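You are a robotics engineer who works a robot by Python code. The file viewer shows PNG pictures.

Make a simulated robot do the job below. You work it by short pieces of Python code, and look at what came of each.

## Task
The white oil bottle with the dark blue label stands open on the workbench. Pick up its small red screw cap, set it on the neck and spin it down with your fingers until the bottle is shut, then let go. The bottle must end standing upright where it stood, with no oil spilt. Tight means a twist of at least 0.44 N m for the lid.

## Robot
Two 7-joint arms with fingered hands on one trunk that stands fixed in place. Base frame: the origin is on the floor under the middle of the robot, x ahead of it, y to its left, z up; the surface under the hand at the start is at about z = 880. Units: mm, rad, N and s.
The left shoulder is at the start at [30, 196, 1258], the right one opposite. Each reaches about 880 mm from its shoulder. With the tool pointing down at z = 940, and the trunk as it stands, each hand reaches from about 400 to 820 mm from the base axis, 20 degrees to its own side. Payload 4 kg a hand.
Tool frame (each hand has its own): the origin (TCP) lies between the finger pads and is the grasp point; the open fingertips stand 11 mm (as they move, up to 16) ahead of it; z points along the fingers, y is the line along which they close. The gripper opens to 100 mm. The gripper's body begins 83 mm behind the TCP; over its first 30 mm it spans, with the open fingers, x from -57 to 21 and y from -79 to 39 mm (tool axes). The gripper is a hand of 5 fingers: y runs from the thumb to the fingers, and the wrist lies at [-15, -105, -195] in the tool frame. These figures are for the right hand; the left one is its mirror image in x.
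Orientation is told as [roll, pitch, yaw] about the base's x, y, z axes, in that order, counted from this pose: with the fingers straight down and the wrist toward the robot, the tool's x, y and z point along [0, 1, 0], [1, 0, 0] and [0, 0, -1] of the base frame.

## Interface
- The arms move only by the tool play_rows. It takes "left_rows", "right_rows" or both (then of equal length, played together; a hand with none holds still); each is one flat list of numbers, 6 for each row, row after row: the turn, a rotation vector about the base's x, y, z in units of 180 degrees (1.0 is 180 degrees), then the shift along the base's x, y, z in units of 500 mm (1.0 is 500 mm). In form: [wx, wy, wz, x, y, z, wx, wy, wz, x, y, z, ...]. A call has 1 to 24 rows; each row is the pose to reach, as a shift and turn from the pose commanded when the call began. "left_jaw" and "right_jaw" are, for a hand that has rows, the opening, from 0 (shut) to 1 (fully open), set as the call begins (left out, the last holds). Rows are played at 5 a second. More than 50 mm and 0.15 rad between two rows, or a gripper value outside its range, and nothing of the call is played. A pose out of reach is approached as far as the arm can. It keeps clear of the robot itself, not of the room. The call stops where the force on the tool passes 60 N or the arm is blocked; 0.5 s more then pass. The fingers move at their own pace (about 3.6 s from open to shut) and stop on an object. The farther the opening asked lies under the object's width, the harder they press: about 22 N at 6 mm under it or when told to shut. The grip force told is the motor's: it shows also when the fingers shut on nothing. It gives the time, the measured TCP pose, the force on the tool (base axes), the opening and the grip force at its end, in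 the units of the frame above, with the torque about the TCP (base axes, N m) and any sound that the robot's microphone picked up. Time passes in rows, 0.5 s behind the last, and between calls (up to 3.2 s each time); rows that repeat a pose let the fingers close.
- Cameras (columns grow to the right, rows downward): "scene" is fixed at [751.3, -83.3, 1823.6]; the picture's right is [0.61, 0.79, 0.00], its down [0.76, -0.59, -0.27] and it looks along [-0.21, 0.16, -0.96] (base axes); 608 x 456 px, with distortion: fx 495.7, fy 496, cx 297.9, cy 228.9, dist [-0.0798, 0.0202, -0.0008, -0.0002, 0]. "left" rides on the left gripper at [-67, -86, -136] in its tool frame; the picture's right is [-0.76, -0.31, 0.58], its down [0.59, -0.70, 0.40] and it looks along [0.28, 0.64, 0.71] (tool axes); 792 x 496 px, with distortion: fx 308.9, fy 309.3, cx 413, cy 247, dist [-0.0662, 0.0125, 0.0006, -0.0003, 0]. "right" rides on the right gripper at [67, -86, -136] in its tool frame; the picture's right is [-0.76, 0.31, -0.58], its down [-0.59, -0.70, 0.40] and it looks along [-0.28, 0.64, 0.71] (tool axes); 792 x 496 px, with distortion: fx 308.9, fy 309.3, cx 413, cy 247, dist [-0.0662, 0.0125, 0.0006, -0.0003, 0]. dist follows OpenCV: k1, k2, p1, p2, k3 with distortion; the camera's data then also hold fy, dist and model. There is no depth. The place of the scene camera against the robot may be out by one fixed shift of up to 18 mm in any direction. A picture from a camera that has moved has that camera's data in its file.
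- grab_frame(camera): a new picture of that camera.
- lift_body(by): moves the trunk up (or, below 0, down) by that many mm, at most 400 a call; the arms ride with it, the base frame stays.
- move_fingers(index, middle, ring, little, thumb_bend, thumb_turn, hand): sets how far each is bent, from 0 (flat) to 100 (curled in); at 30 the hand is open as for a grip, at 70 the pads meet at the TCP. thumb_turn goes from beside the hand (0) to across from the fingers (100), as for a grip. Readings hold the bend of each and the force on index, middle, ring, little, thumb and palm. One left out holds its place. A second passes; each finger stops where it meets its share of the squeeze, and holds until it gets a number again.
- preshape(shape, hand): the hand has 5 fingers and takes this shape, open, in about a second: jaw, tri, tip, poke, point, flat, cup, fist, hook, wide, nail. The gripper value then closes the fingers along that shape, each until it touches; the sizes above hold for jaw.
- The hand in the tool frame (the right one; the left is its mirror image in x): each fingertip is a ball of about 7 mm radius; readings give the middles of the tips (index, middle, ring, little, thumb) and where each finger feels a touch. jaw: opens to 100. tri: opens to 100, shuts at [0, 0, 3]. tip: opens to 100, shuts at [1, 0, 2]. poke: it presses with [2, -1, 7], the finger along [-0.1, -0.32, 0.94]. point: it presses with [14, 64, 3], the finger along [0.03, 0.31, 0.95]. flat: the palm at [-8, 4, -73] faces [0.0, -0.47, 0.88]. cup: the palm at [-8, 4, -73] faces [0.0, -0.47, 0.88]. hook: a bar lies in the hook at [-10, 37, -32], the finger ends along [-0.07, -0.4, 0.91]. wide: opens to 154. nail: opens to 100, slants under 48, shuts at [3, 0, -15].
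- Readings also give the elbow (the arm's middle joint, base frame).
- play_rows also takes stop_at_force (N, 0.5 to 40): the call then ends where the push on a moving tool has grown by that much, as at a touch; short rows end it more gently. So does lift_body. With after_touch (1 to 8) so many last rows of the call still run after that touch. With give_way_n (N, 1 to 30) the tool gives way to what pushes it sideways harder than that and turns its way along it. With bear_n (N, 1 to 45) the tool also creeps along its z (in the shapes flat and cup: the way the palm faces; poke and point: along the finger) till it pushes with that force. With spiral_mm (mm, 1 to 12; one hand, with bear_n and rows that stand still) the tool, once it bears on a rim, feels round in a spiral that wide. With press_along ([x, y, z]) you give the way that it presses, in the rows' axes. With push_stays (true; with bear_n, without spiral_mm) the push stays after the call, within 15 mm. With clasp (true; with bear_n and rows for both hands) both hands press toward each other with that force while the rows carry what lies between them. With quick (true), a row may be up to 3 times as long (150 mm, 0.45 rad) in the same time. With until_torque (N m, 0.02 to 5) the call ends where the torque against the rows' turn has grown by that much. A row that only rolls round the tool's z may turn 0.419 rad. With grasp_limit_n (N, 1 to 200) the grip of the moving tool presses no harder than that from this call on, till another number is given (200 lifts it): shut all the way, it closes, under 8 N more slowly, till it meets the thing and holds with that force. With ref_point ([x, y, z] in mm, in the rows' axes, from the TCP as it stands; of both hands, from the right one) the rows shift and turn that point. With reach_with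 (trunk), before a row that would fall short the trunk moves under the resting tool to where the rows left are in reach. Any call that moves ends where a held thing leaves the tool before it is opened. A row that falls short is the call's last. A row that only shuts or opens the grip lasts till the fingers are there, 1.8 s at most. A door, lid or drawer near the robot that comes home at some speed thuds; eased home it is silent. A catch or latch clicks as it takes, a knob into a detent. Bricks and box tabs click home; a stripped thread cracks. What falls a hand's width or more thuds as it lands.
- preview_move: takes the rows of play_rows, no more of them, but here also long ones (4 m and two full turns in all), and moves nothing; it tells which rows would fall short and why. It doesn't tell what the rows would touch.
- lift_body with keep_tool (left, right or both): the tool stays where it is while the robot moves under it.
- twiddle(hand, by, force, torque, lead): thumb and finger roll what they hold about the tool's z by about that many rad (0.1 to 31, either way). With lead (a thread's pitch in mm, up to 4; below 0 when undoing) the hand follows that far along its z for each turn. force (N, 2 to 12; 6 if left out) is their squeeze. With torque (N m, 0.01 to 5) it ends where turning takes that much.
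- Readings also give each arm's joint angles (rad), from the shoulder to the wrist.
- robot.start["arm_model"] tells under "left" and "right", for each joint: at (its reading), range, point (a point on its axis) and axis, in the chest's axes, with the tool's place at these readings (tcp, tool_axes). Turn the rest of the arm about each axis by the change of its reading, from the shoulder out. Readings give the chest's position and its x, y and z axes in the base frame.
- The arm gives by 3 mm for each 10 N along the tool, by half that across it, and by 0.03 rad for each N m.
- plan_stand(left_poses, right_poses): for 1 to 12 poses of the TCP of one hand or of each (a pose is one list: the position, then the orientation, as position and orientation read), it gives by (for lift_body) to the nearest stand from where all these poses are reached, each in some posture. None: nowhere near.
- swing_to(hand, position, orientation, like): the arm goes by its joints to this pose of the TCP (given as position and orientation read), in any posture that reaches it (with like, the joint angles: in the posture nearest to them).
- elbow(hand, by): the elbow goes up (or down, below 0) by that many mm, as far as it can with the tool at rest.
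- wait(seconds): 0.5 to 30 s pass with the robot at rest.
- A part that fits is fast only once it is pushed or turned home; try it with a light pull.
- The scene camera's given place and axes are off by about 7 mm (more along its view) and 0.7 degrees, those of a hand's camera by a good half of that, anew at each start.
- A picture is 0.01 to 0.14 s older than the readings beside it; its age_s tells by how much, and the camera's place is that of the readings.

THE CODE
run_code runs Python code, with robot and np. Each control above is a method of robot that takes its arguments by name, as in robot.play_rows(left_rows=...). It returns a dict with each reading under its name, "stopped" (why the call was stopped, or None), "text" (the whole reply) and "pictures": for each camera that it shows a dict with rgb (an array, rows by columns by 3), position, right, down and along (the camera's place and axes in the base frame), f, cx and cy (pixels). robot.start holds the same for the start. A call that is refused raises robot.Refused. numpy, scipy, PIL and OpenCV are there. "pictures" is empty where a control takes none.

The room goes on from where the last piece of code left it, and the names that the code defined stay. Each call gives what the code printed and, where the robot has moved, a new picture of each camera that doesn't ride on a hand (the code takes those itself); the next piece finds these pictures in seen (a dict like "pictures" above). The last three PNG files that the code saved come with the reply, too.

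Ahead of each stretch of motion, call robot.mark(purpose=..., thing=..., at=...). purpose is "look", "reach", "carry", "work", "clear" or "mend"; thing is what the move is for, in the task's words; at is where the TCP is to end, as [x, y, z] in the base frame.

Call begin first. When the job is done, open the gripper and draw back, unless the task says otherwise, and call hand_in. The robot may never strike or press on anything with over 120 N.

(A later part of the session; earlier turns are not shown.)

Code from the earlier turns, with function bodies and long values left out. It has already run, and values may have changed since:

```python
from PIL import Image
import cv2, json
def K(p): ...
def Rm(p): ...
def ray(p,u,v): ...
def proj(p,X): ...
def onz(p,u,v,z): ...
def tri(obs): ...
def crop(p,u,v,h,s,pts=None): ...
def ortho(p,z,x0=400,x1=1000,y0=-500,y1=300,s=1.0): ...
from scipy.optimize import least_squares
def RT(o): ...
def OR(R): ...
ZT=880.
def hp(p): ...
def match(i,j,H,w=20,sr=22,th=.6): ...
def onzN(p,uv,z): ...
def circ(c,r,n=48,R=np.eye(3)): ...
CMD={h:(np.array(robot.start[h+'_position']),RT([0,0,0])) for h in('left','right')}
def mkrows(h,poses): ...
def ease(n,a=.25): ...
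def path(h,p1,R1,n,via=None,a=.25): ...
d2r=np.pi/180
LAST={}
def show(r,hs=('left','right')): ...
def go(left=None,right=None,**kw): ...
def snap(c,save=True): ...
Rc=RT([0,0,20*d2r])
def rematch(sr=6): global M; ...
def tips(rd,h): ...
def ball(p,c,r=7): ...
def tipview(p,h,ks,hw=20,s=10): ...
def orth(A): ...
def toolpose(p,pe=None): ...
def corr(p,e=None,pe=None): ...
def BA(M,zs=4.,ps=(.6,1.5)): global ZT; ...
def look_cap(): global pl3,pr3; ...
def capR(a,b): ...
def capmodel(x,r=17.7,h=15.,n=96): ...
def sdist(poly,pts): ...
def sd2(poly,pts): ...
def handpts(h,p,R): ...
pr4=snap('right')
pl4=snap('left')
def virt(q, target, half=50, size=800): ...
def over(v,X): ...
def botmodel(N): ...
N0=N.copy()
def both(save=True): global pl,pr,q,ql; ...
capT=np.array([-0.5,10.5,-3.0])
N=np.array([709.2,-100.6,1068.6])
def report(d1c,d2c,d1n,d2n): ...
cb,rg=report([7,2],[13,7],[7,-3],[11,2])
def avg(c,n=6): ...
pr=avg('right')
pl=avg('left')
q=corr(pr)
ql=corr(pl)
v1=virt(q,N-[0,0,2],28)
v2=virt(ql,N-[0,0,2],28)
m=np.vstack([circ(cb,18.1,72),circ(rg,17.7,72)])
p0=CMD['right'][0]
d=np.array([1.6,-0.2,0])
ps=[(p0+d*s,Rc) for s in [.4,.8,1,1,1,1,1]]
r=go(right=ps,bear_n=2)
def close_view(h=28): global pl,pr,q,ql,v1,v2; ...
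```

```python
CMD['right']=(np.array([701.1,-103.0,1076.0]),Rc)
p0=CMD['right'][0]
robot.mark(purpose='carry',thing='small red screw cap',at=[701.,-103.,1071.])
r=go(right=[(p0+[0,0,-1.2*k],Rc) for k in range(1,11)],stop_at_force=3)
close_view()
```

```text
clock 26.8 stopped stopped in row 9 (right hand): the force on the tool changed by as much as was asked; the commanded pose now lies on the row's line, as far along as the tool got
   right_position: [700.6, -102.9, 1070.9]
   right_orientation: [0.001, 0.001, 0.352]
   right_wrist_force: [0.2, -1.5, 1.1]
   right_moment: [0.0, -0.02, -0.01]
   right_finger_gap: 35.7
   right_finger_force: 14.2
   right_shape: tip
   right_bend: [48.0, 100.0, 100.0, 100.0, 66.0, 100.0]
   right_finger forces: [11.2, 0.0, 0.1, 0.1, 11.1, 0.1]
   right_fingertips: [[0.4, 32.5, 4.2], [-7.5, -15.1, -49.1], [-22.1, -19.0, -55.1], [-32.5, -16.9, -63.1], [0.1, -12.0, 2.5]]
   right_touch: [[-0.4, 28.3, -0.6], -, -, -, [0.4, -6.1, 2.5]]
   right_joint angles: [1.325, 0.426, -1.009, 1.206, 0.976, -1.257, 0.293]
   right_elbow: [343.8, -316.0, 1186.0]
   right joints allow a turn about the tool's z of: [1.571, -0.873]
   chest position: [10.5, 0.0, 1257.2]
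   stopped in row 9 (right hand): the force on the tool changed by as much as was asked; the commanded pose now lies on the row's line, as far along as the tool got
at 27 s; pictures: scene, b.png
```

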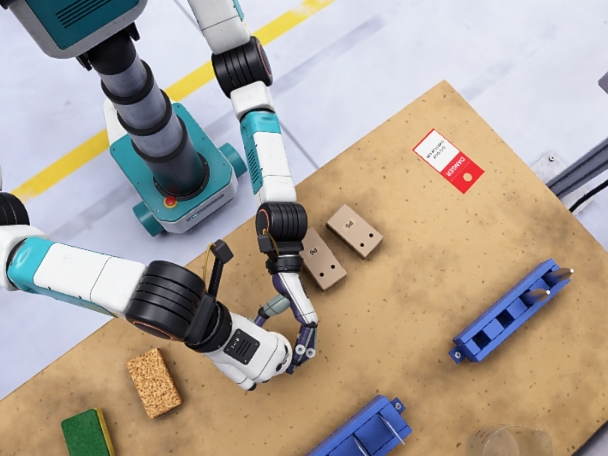

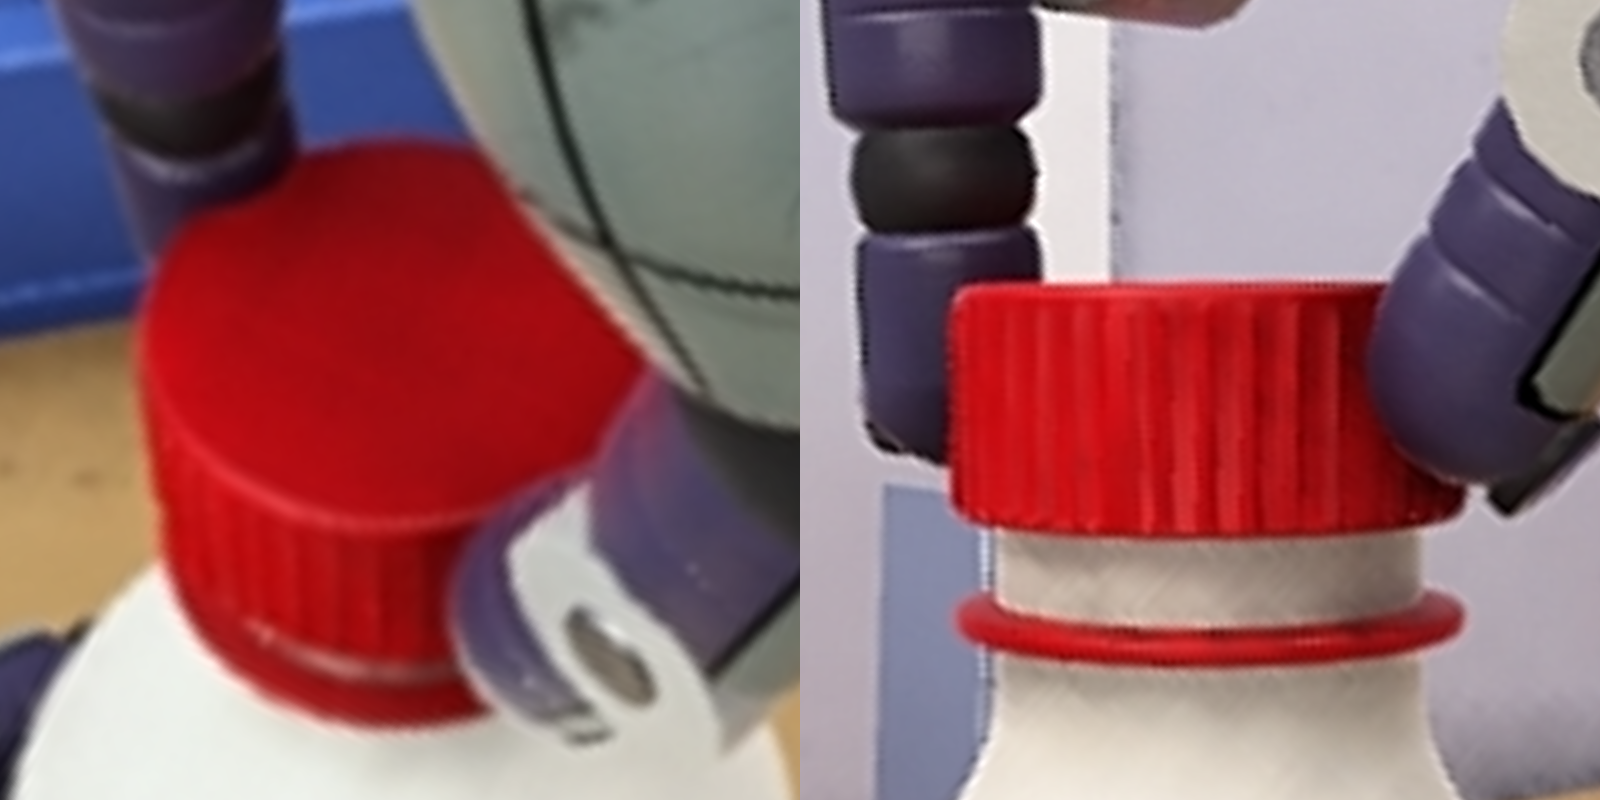

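```python
CMD['right']=(np.array([700.9,-103.0,1070.0]),Rc)
p0=CMD['right'][0]; d=10.2*Rc[:,1]+[0,0,-1.0]
robot.mark(purpose='work',thing='small red screw cap',at=[float(x) for x in p0+d-[0,0,4]])
r=go(right=[(p0+d*s,Rc) for s in [.1,.3,.55,.8,1]],right_jaw=0.5,grasp_limit_n=200)
close_view(34)
```

```text
clock 28.2 stopped None
   right_position: [709.3, -98.1, 1069.1]
   right_orientation: [0.001, 0.003, 0.352]
   right_wrist_force: [0.5, 0.4, -0.4]
   right_moment: [0.01, 0.02, 0.03]
   right_finger_gap: 61.6
   right_finger_force: 0.0
   right_shape: tip
   right_bend: [44.0, 93.0, 97.0, 99.0, 47.0, 100.0]
   right_finger forces: [0.0, 0.1, 0.0, 0.0, 0.1, 0.0]
   right_fingertips: [[0.4, 38.5, 3.0], [-9.8, -12.3, -35.8], [-21.9, -17.9, -45.9], [-33.0, -17.5, -53.1], [0.4, -35.7, 2.9]]
   right_joint angles: [1.335, 0.396, -1.009, 1.147, 0.976, -1.239, 0.265]
   right_elbow: [347.3, -304.5, 1187.3]
   right joints allow a turn about the tool's z of: [1.571, -0.873]
   chest position: [10.8, 0.0, 1257.2]
at 28 s; pictures: scene, b.png
```

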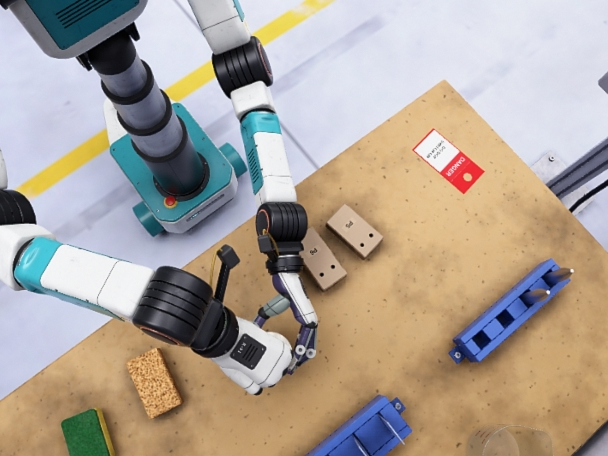

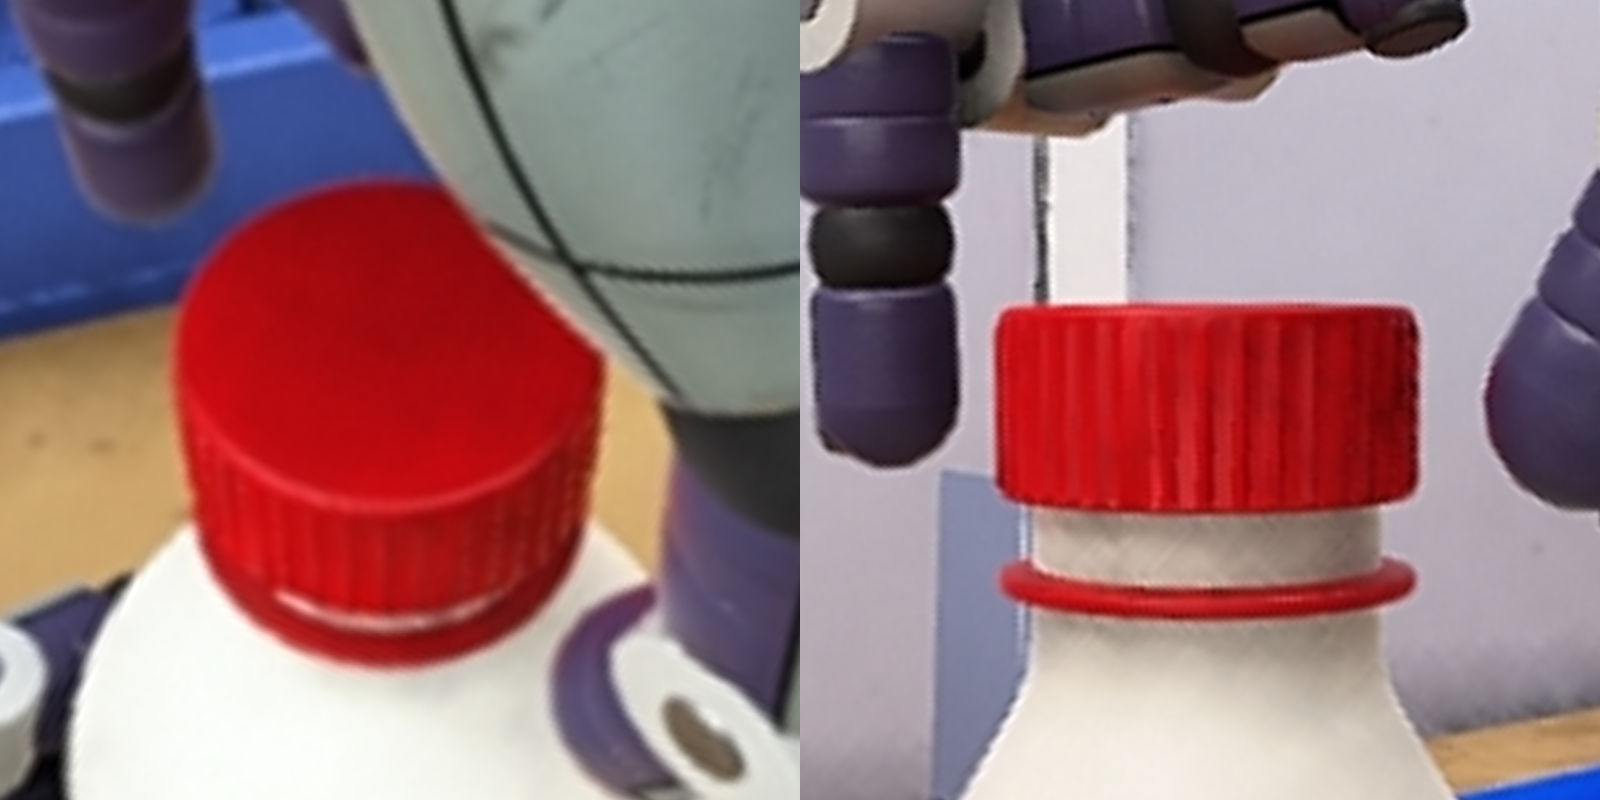

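```python
t,R=toolpose(pr)
X=tri([(v1,391,335),(v2,408,308)]); print(X,R.T@(X[0]-t))
m=np.vstack(capmodel(np.r_[t+R@[0,0,(R.T@(X[0]-t))[2]],0,0],r=18.1,h=16.3,n=72))
Image.fromarray(np.hstack([over(v1,m),over(v2,m)])).save('b.png')
pl_start=pl; pr_start=pr
```

```text
(array([ 709.37, -100.62, 1074.61]), [array([0.4, 0.6, 0.2]), array([-0.4, -0.6, -0.2])]) [-1.74 -0.15 -5.17]
at 28 s; pictures: b.png
```

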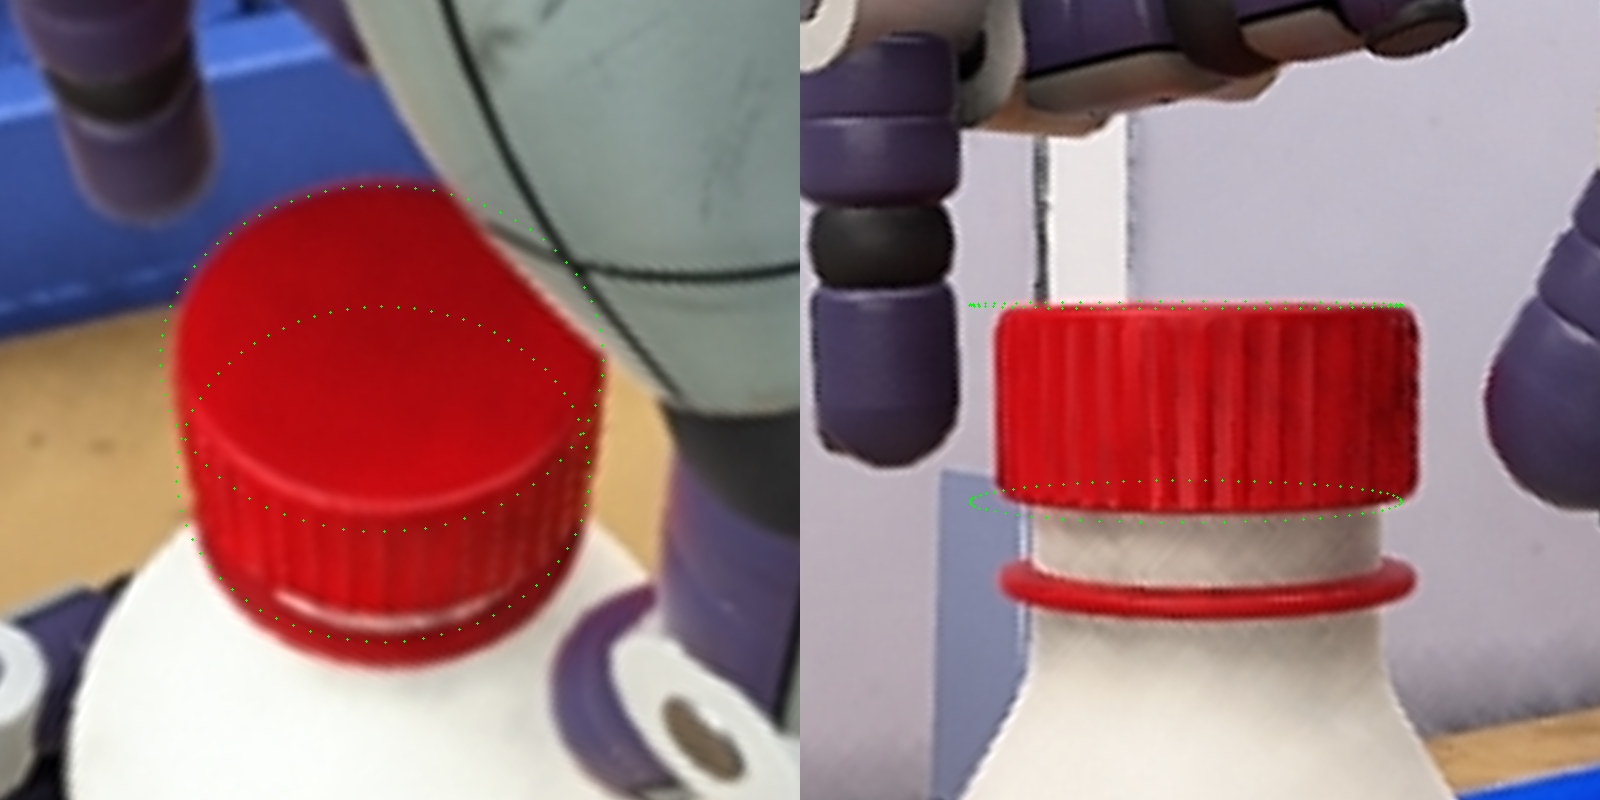

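```python
robot.mark(purpose='work',thing='small red screw cap',at=[710.,-99.5,1065.])
r=robot.twiddle(hand='right',by=4.0,lead=2.5,torque=0.6); LAST['r']=r; show(r)
close_view(34)
Image.fromarray(np.hstack([virt(q,N-[0,-10,60],100)['rgb'],virt(ql,N-[0,0,40],100)['rgb']])).save('a.png')
```

```text
clock 92.4 stopped it turns too hard, or the strokes slip, at about 0.55 N m
   left_position: [710.6, -105.4, 980.8]
   left_orientation: [-1.393, -0.008, 0.346]
   left_wrist_force: [-0.4, -0.1, -1.0]
   left_moment: [-0.01, 0.02, 0.04]
   left_finger_gap: 59.2
   left_finger_force: 20.5
   left_shape: jaw
   left_bend: [45.0, 45.0, 45.0, 40.0, 47.0, 100.0]
   left_finger forces: [13.2, 7.8, 3.7, 0.0, 24.0, 0.1]
   left_fingertips: [[-4.7, 38.7, 3.8], [9.9, 39.4, 4.8], [27.7, 39.6, 1.0], [43.2, 44.6, -15.6], [0.4, -37.9, 3.0]]
   left_touch: [[-6.6, 33.9, -5.9], [10.3, 34.3, 4.5], [27.1, 33.5, -0.2], -, [0.1, -33.1, 2.8]]
   left_joint angles: [0.67, -0.026, -0.49, 1.087, 0.745, -0.267, 0.974]
   left_elbow: [255.3, 176.0, 998.8]
   right_position: [711.0, -96.6, 1069.0]
   right_orientation: [0.001, -0.007, 0.693]
   right_wrist_force: [0.5, -0.1, 0.2]
   right_moment: [0.0, 0.01, -0.03]
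   right_finger_gap: 57.4
   right_finger_force: 0.0
   right_shape: tip
   right_bend: [48.0, 91.0, 94.0, 96.0, 48.0, 100.0]
   right_finger forces: [0.1, 0.1, 0.1, 0.0, 0.0, 0.0]
   right_fingertips: [[0.4, 31.7, 3.7], [-8.7, -12.1, -32.0], [-23.5, -16.5, -40.9], [-33.2, -16.0, -49.2], [0.0, -34.3, 3.5]]
   right_joint angles: [1.318, 0.351, -0.887, 1.004, 1.152, -1.243, -0.227]
   right_elbow: [351.5, -291.8, 1181.9]
   chest position: [11.0, 0.1, 1257.2]
   fingers rolled: 3.787
   strokes: 7
   stopped: it turns too hard, or the strokes slip, at about 0.55 N m
at 92 s; pictures: scene, b.png, a.png
```

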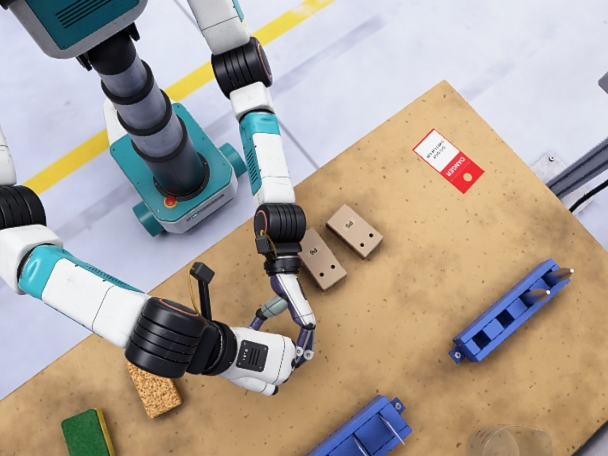

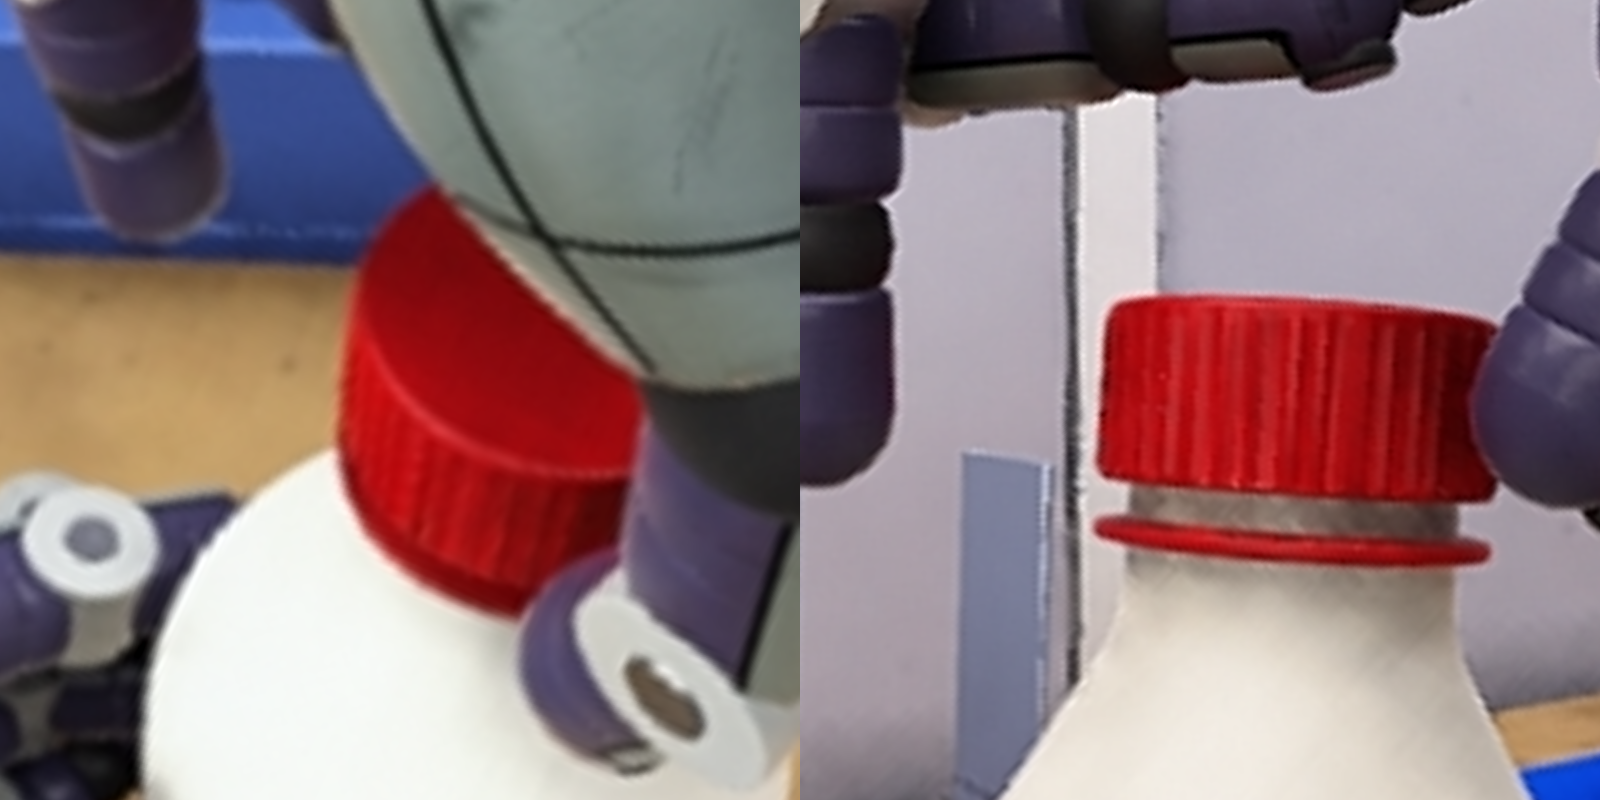

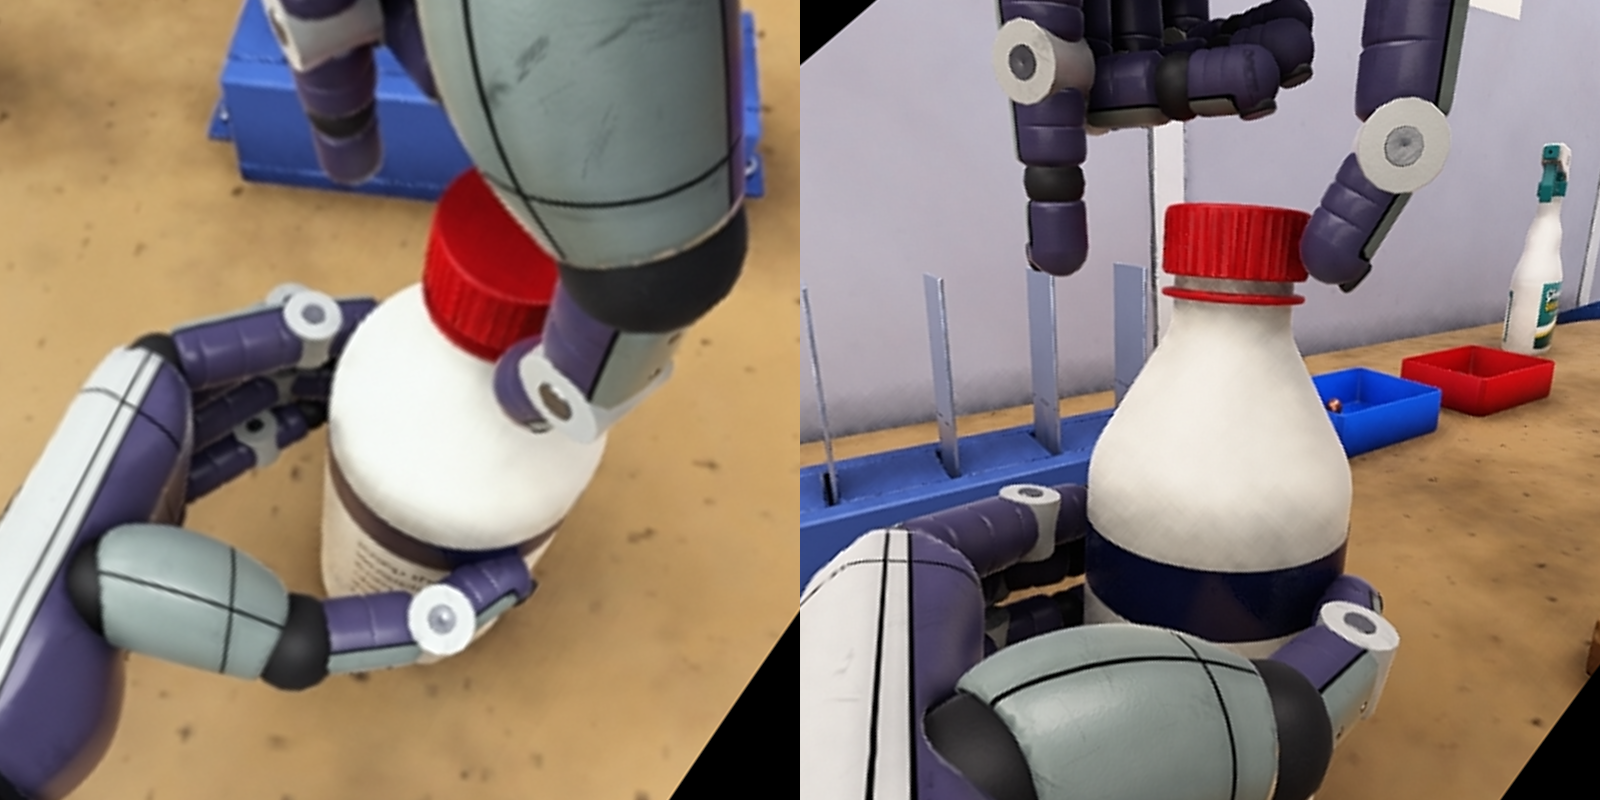

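```python
print(r['text'][-600:])
pr=snap('right'); pl=snap('left'); q=corr(pr); ql=corr(pl)
v1=virt(q,N-[0,10,75],125,1000); v2=virt(ql,N-[0,10,50],85,1000)
Image.fromarray(np.hstack([v1['rgb'],v2['rgb']])).save('a.png')
```

```text
right_bend: [48.0, 91.0, 94.0, 96.0, 48.0, 100.0]
right_finger forces: [0.1, 0.1, 0.1, 0.0, 0.0, 0.0]
right_fingertips: [[0.4, 31.7, 3.7], [-8.7, -12.1, -32.0], [-23.5, -16.5, -40.9], [-33.2, -16.0, -49.2], [0.0, -34.3, 3.5]]
right_joint angles: [1.318, 0.351, -0.887, 1.004, 1.152, -1.243, -0.227]
right_elbow: [351.5, -291.8, 1181.9]
trunk travel left (down, up): [-455.0, 291.0]
chest position: [11.0, 0.1, 1257.2]
chest axes: [[0.9994, -0.0001, -0.035], [0.0001, 1.0, 0.0], [0.035, 0.0, 0.9994]]
fingers rolled: 3.787
strokes: 7
stopped: it turns too hard, or the strokes slip, at about 0.55 N m
at 92 s; pictures: right.png, left.png, a.png
```

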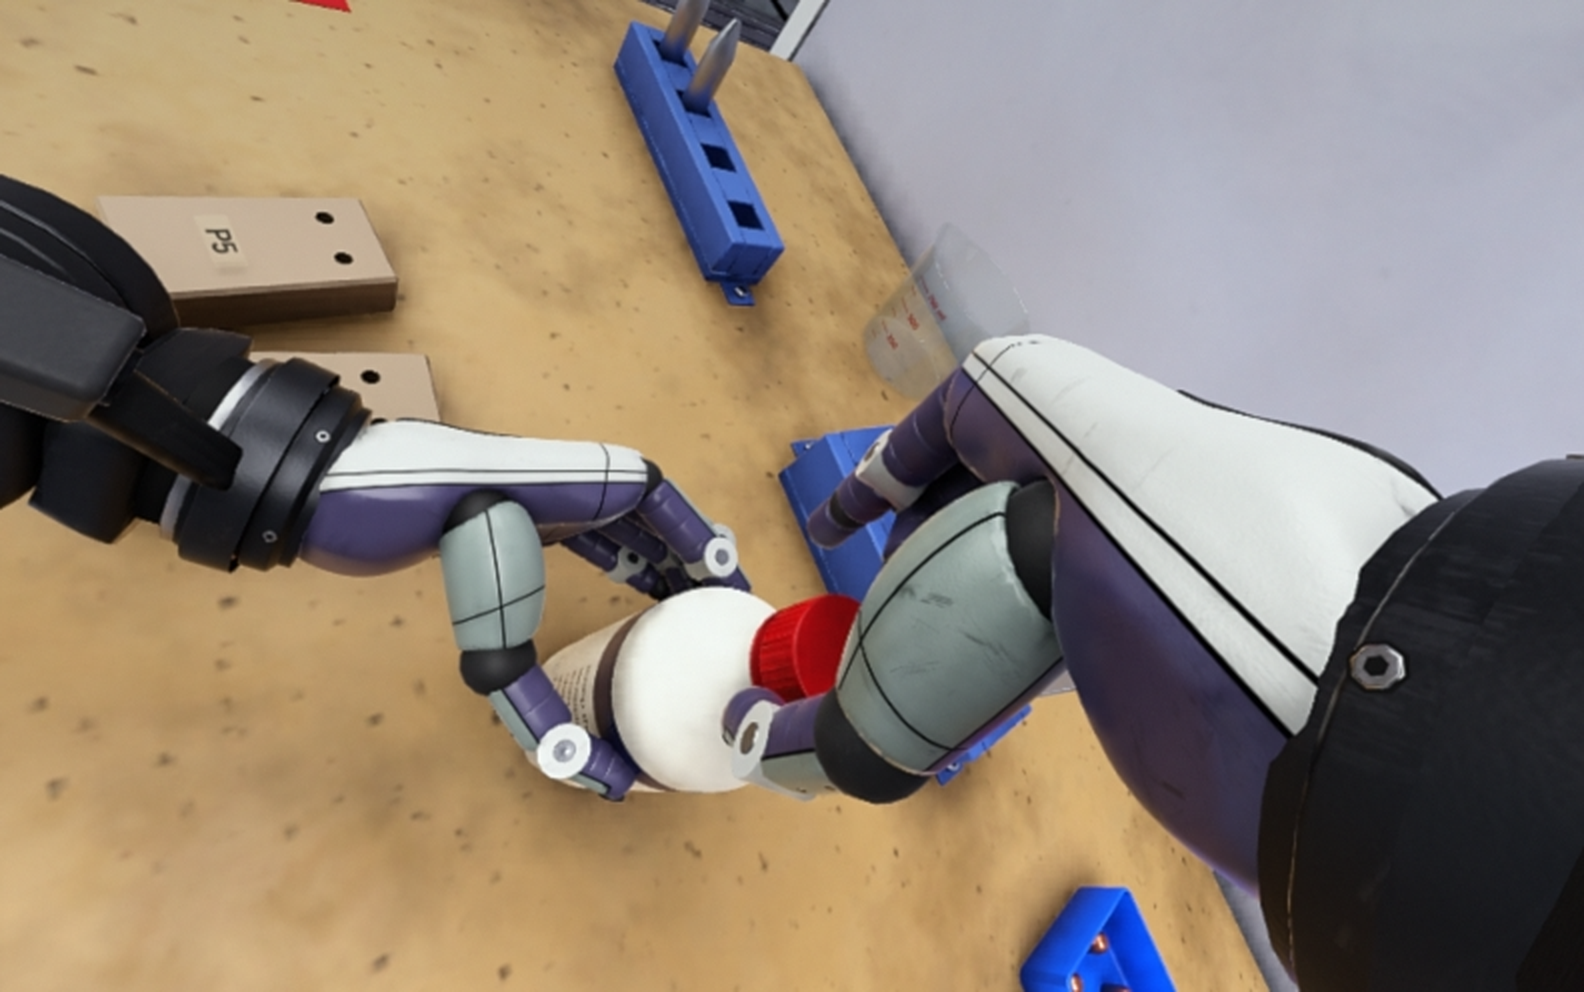

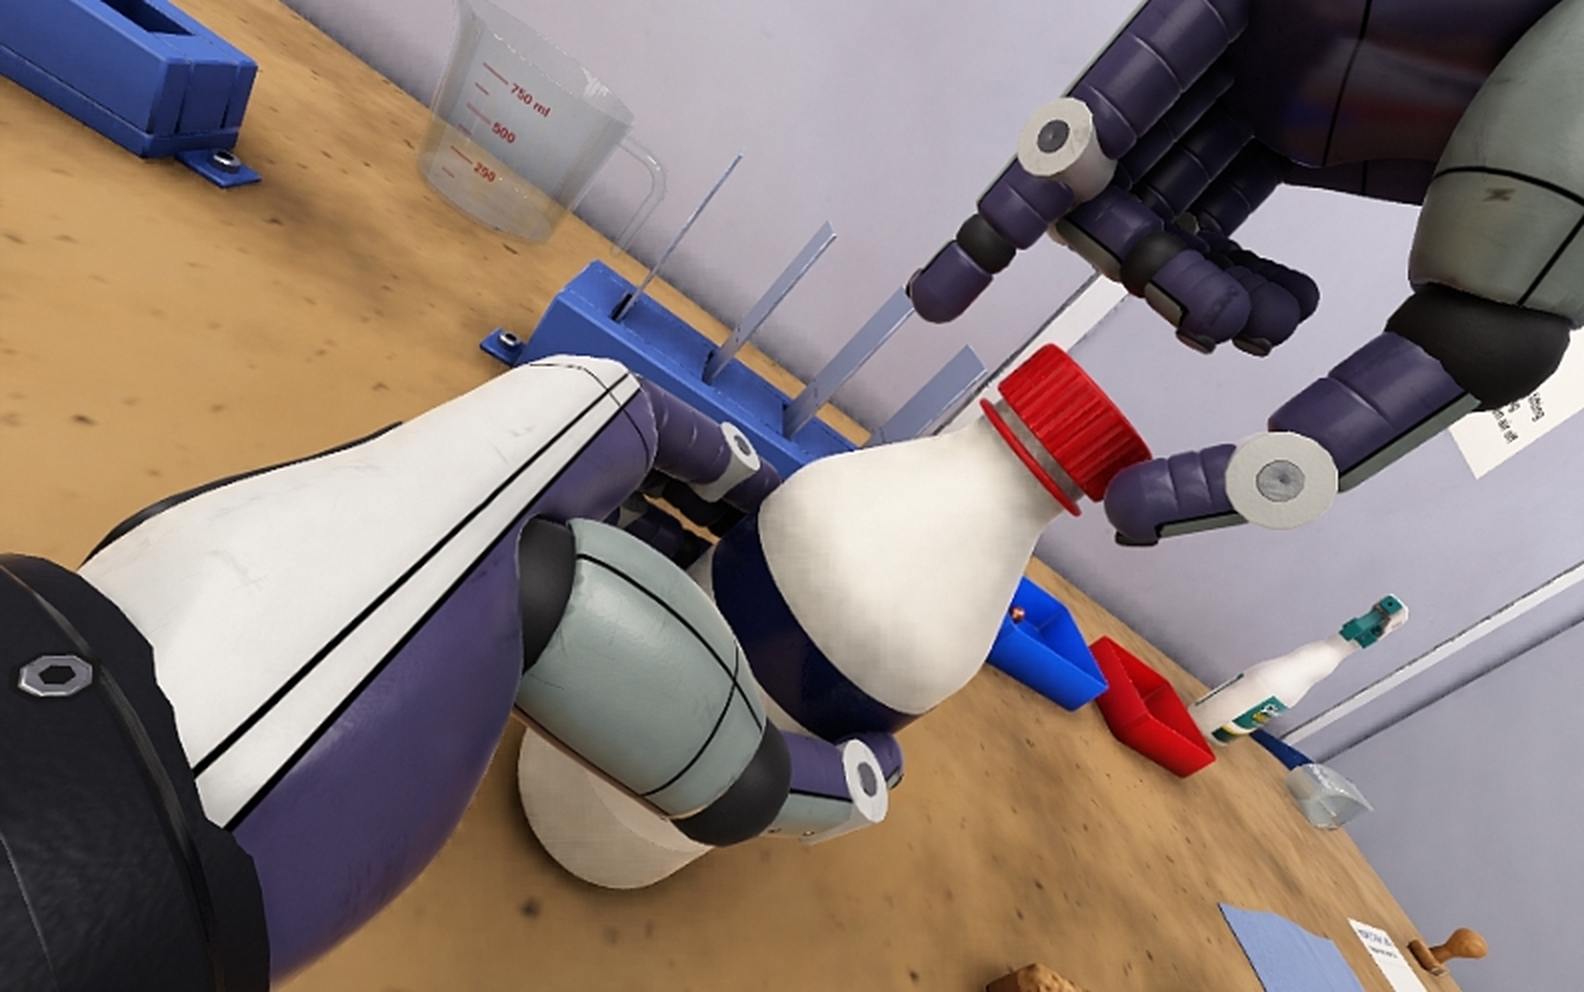

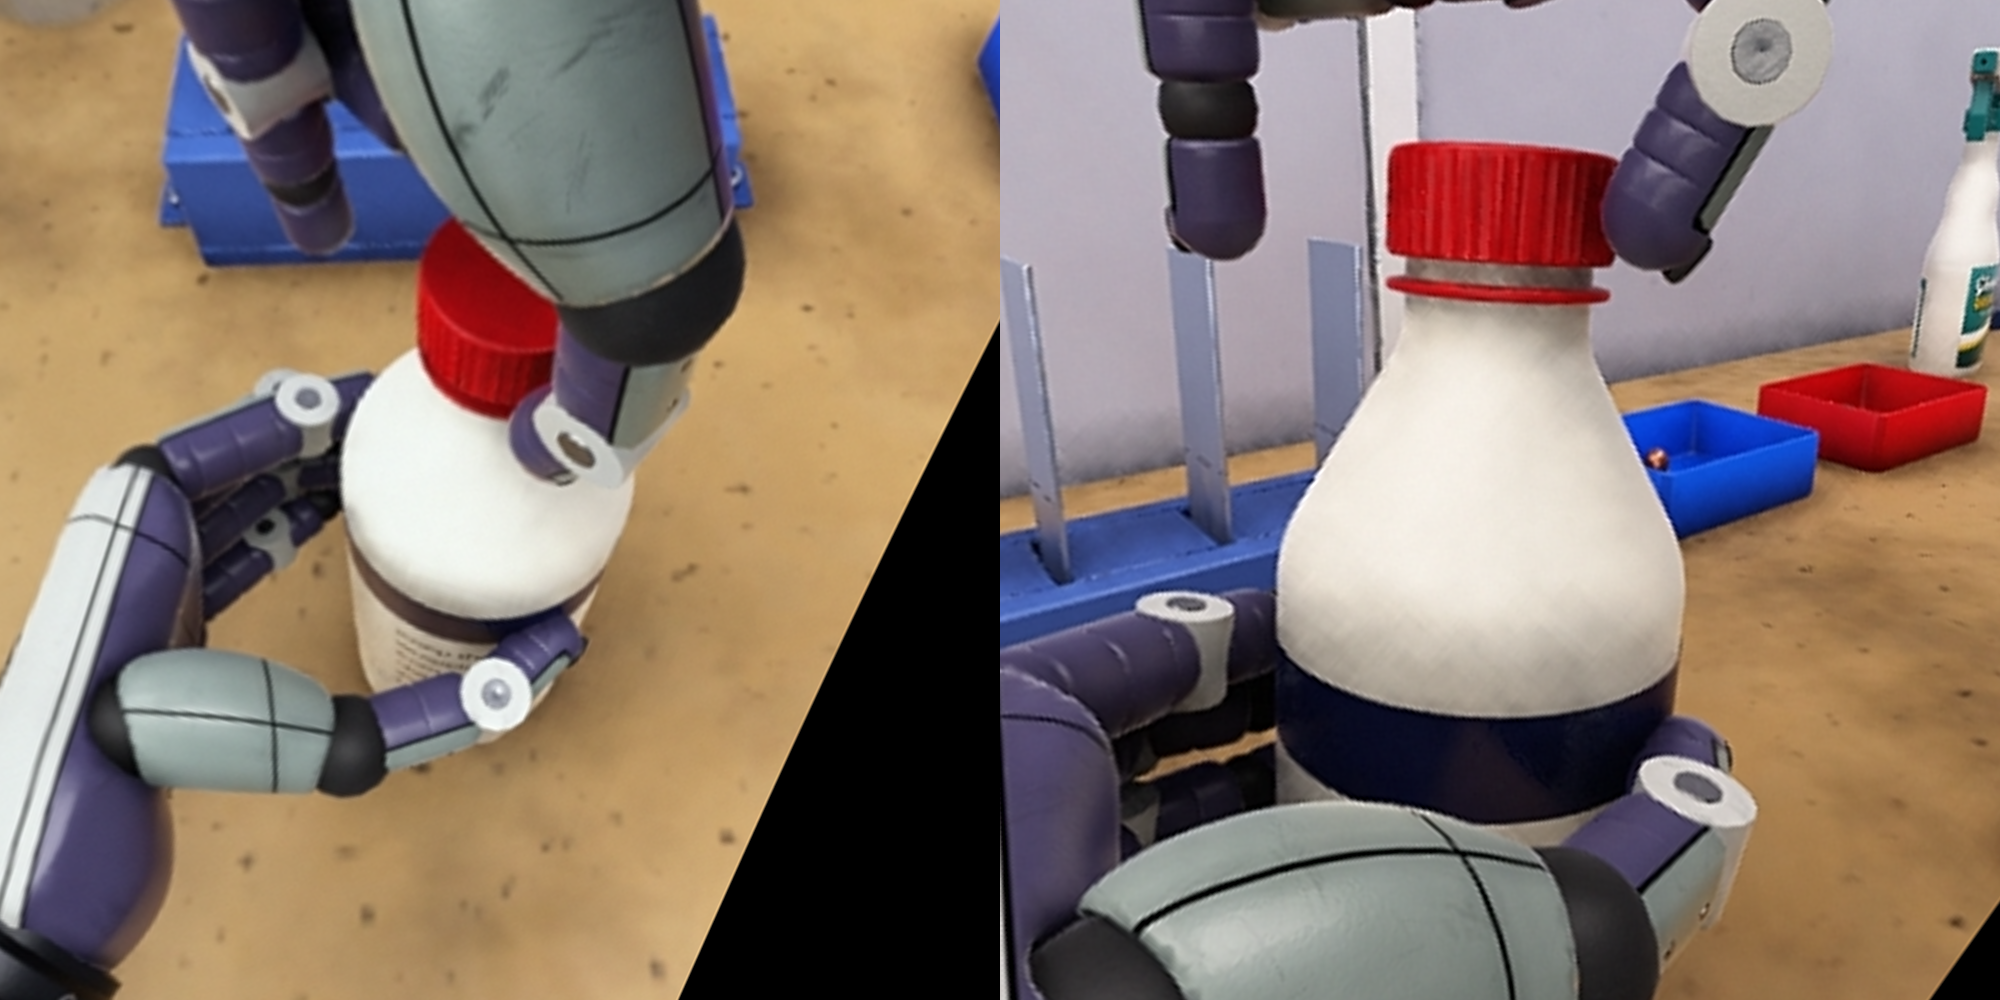

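```python
def cdist(poly,pts):
    pts=np.array(pts,float); a=poly; b=np.roll(poly,-1,0); d=b-a
    s=np.clip(((pts[:,None]-a)*d).sum(2)/(d*d).sum(1),0,1); return np.linalg.norm(pts[:,None]-a-s[...,None]*d,axis=2).min(1)
def ringAt(x,h,r,n=180):
    R=capR(x[3],x[4]); return circ(x[:3]+h*R[:,2],r,n,R)
def torus(x,h,Rr,r): return np.vstack([ringAt(x,h+r*np.sin(a),Rr+r*np.cos(a),90) for a in np.linspace(-1.57,1.57,9)])
def f(x):
    r=[cdist(proj(v2,ringAt(x,-74.7,34.7)),[(280,650),(320,683),(400,707),(480,716),(560,714),(630,695),(675,666)])/5.9,
       cdist(proj(v2,ringAt(x,-91.5,34.7)),[(280,752),(320,787),(345,800),(540,822),(590,810)])/5.9,
       sd2(proj(v2,torus(x,-17.5,16.6,1.3)),np.array([(387,282),(610,296),(497,303.)]))/5.9,
       cdist(proj(v1,ringAt(x,-74.7,34.7)),[(352,545),(380,581),(430,609),(480,619),(540,612),(598,572)])/4,
       sd2(proj(v1,torus(x,-17.5,16.6,1.3)),np.array([(425,365),(450,398),(490,416.)]))/4,
       sd2(proj(ql,np.vstack([torus(x,-184.3,31.5,3),ringAt(x,-100,34.5)])),np.array([(258.5,390),(268,416),(290,436.5),(312,443.5),(335,436.5)]))/1.4]
    cp=np.vstack([torus(x,x[5]-1,17.1,1),torus(x,x[5]-15.3,17.1,1)])
    r+=[sd2(proj(v2,cp),np.array([(388,200),(500,143),(420,141),(580,150),(500,262.)]))/5.9,sd2(proj(v1,cp),np.array([(417,300),(425,250),(450,219.)]))/4]
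    return np.concatenate(r)
s=least_squares(f,np.r_[712,-112,1072,.1,0,4.],x_scale=[1,1,1,.01,.01,1]); xb=s.x; print(xb,xb[3:5]/d2r,s.fun)
Rb=capR(*xb[3:5]); base=xb[:3]-187.3*Rb[:,2]; bt=torus(xb,-184.3,31.5,3); print('axis',Rb[:,2],'base',base,'lowest',bt[bt[:,2].argmin()],ZT)
tl,Rl=toolpose(pl); print('axis in left tool',Rl.T@(xb[:3]-92*Rb[:,2]-tl),Rl.T@Rb[:,2])
m=np.vstack([ringAt(xb,h,r,60) for h,r in((xb[5],17.5),(-17.5,17.9),(-74.7,34.7),(-91.5,34.7),(-185,34.3))])
Image.fromarray(np.hstack([over(v1,m),over(v2,m)])).save('a.png')
```

```text
[ 713.38 -114.13 1070.1     0.09    0.03    3.93] [5.33 1.51] [ 0.63  0.42  0.22  0.34  0.02  0.06  1.09  1.52  1.28  1.26  0.99  0.97 -0.09  0.64 -1.16  1.45  1.19  0.29  0.06  0.15  0.   -1.02 -1.37 -1.71 -0.27 -0.99
 -1.39  0.08  1.14 -0.52 -0.13 -0.12 -0.05 -0.4   0.2  -0.31  0.03]
axis [ 0.03 -0.09  1.  ] base [708.46 -96.74 883.67] lowest [ 716.04 -127.16  880.64] 881.794755634375
axis in left tool [ 1.68 -0.06  0.8 ] [-1.   -0.   -0.08]
at 92 s; pictures: a.png
```

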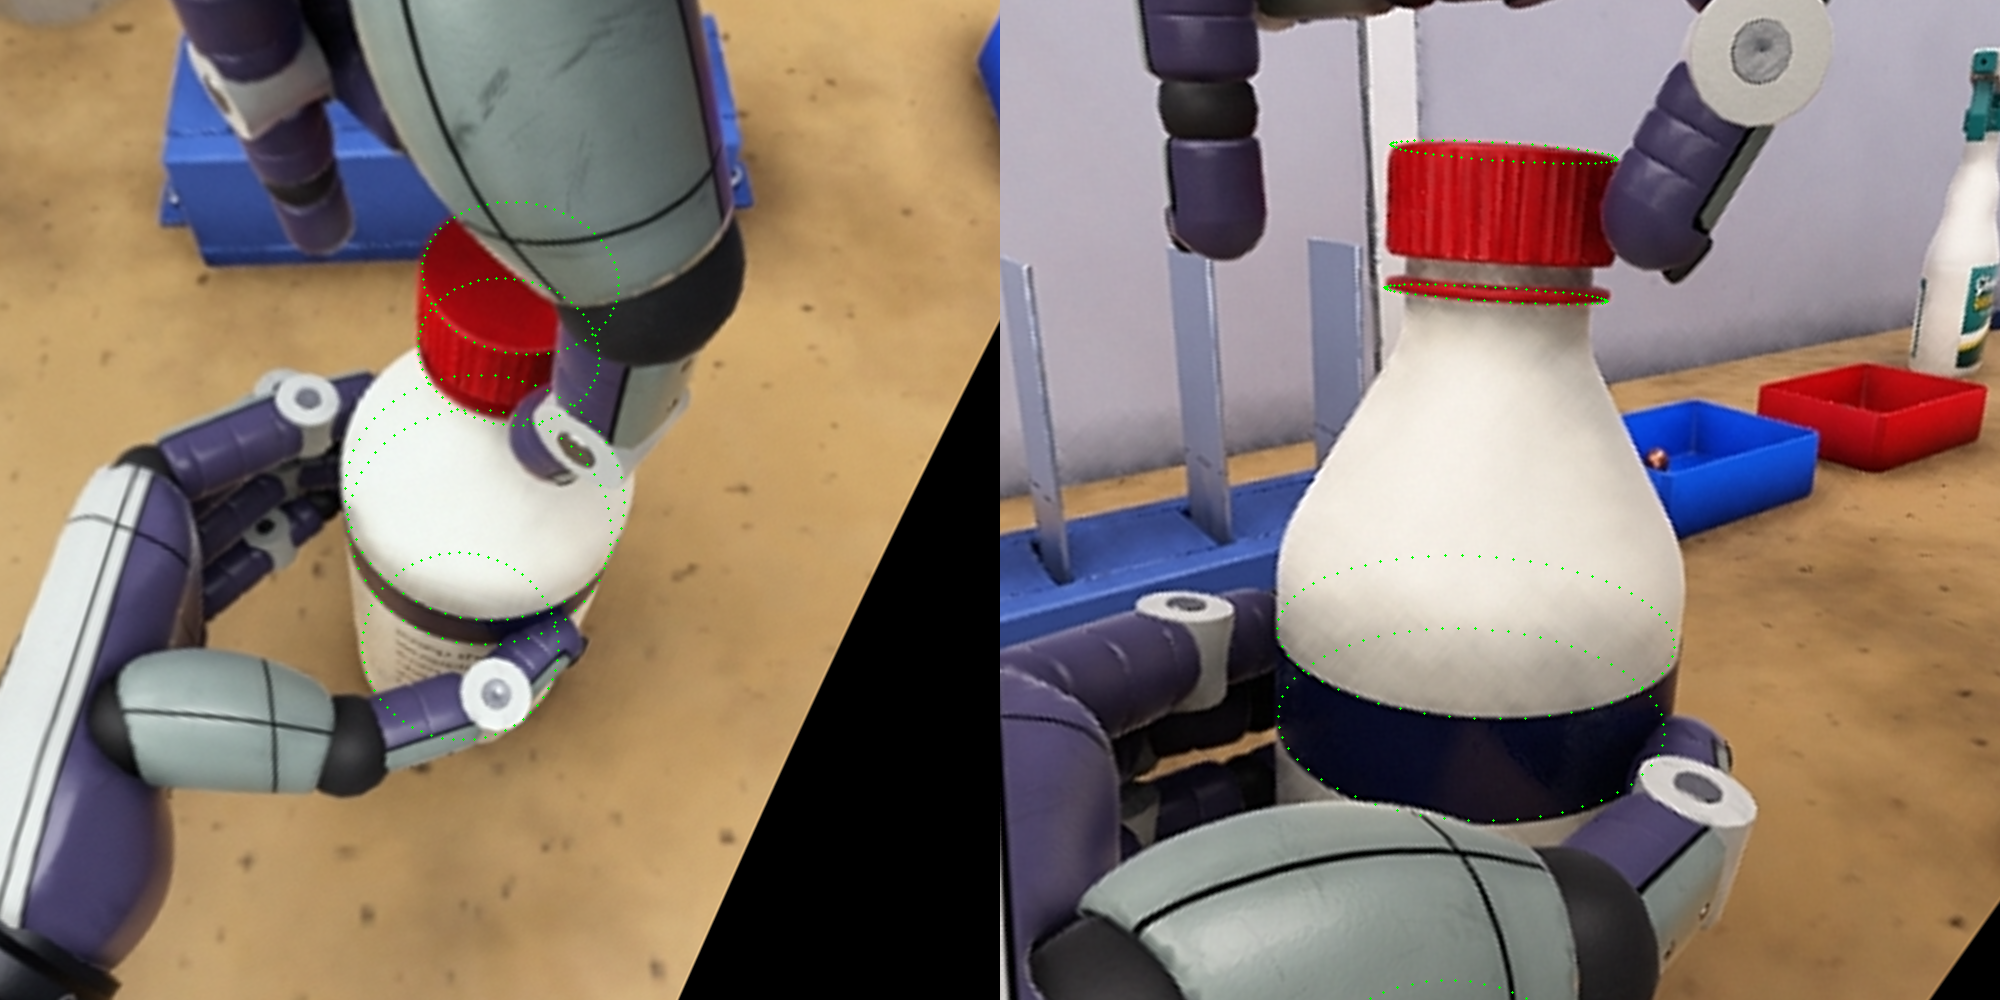

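```python
def unwrap(q,x,r,h0,h1,a0=70,a1=250,sa=6,sh=4):
    A,Hh=np.meshgrid(np.arange(a0,a1,1/sa)*d2r,np.arange(h0,h1,-1/sh))
    X=x[:3]+np.stack([r*np.cos(A),r*np.sin(A),Hh],-1).reshape(-1,3)@capR(x[3],x[4]).T
    c=(X-q['position'])@Rm(q).T; xx,y=c[:,0]/c[:,2],c[:,1]/c[:,2]; r2=xx*xx+y*y; k1,k2,p1,p2,_=q['dist']; g=1+k1*r2+k2*r2*r2
    u=(xx*g+2*p1*xx*y+p2*(r2+2*xx*xx))*q['f']+q['cx']; v=(y*g+p1*(r2+2*y*y)+2*p2*xx*y)*q['fy']+q['cy']
    o=cv2.remap(q['rgb'],u.reshape(A.shape).astype('f4'),v.reshape(A.shape).astype('f4'),cv2.INTER_CUBIC)
    for a in range(a0,a1,10): cv2.line(o,((a-a0)*sa,0),((a-a0)*sa,8),(0,255,0),1); cv2.putText(o,str(a),((a-a0)*sa+2,18),0,.4,(0,160,0))
    return o
x0=np.r_[N0,0,0]; x1=np.r_[709.6,-100.8,1068.6,0,0]
Image.fromarray(np.vstack([unwrap(corr(pl4),x0,34.7,-80,-150),unwrap(corr(pr4),x0,34.7,-80,-150),unwrap(corr(pr_start),x1,34.7,-80,-150),unwrap(q,xb,34.7,-80,-150)])).save('a.png')
va=virt(corr(pl_start),x1[:3]-[0,0,8],24); vb=virt(ql,xb[:3]-8*Rb[:,2],24)
Image.fromarray(np.hstack([va['rgb'],vb['rgb']])).save('b.png')
```

```text
at 92 s; pictures: a.png, b.png
```

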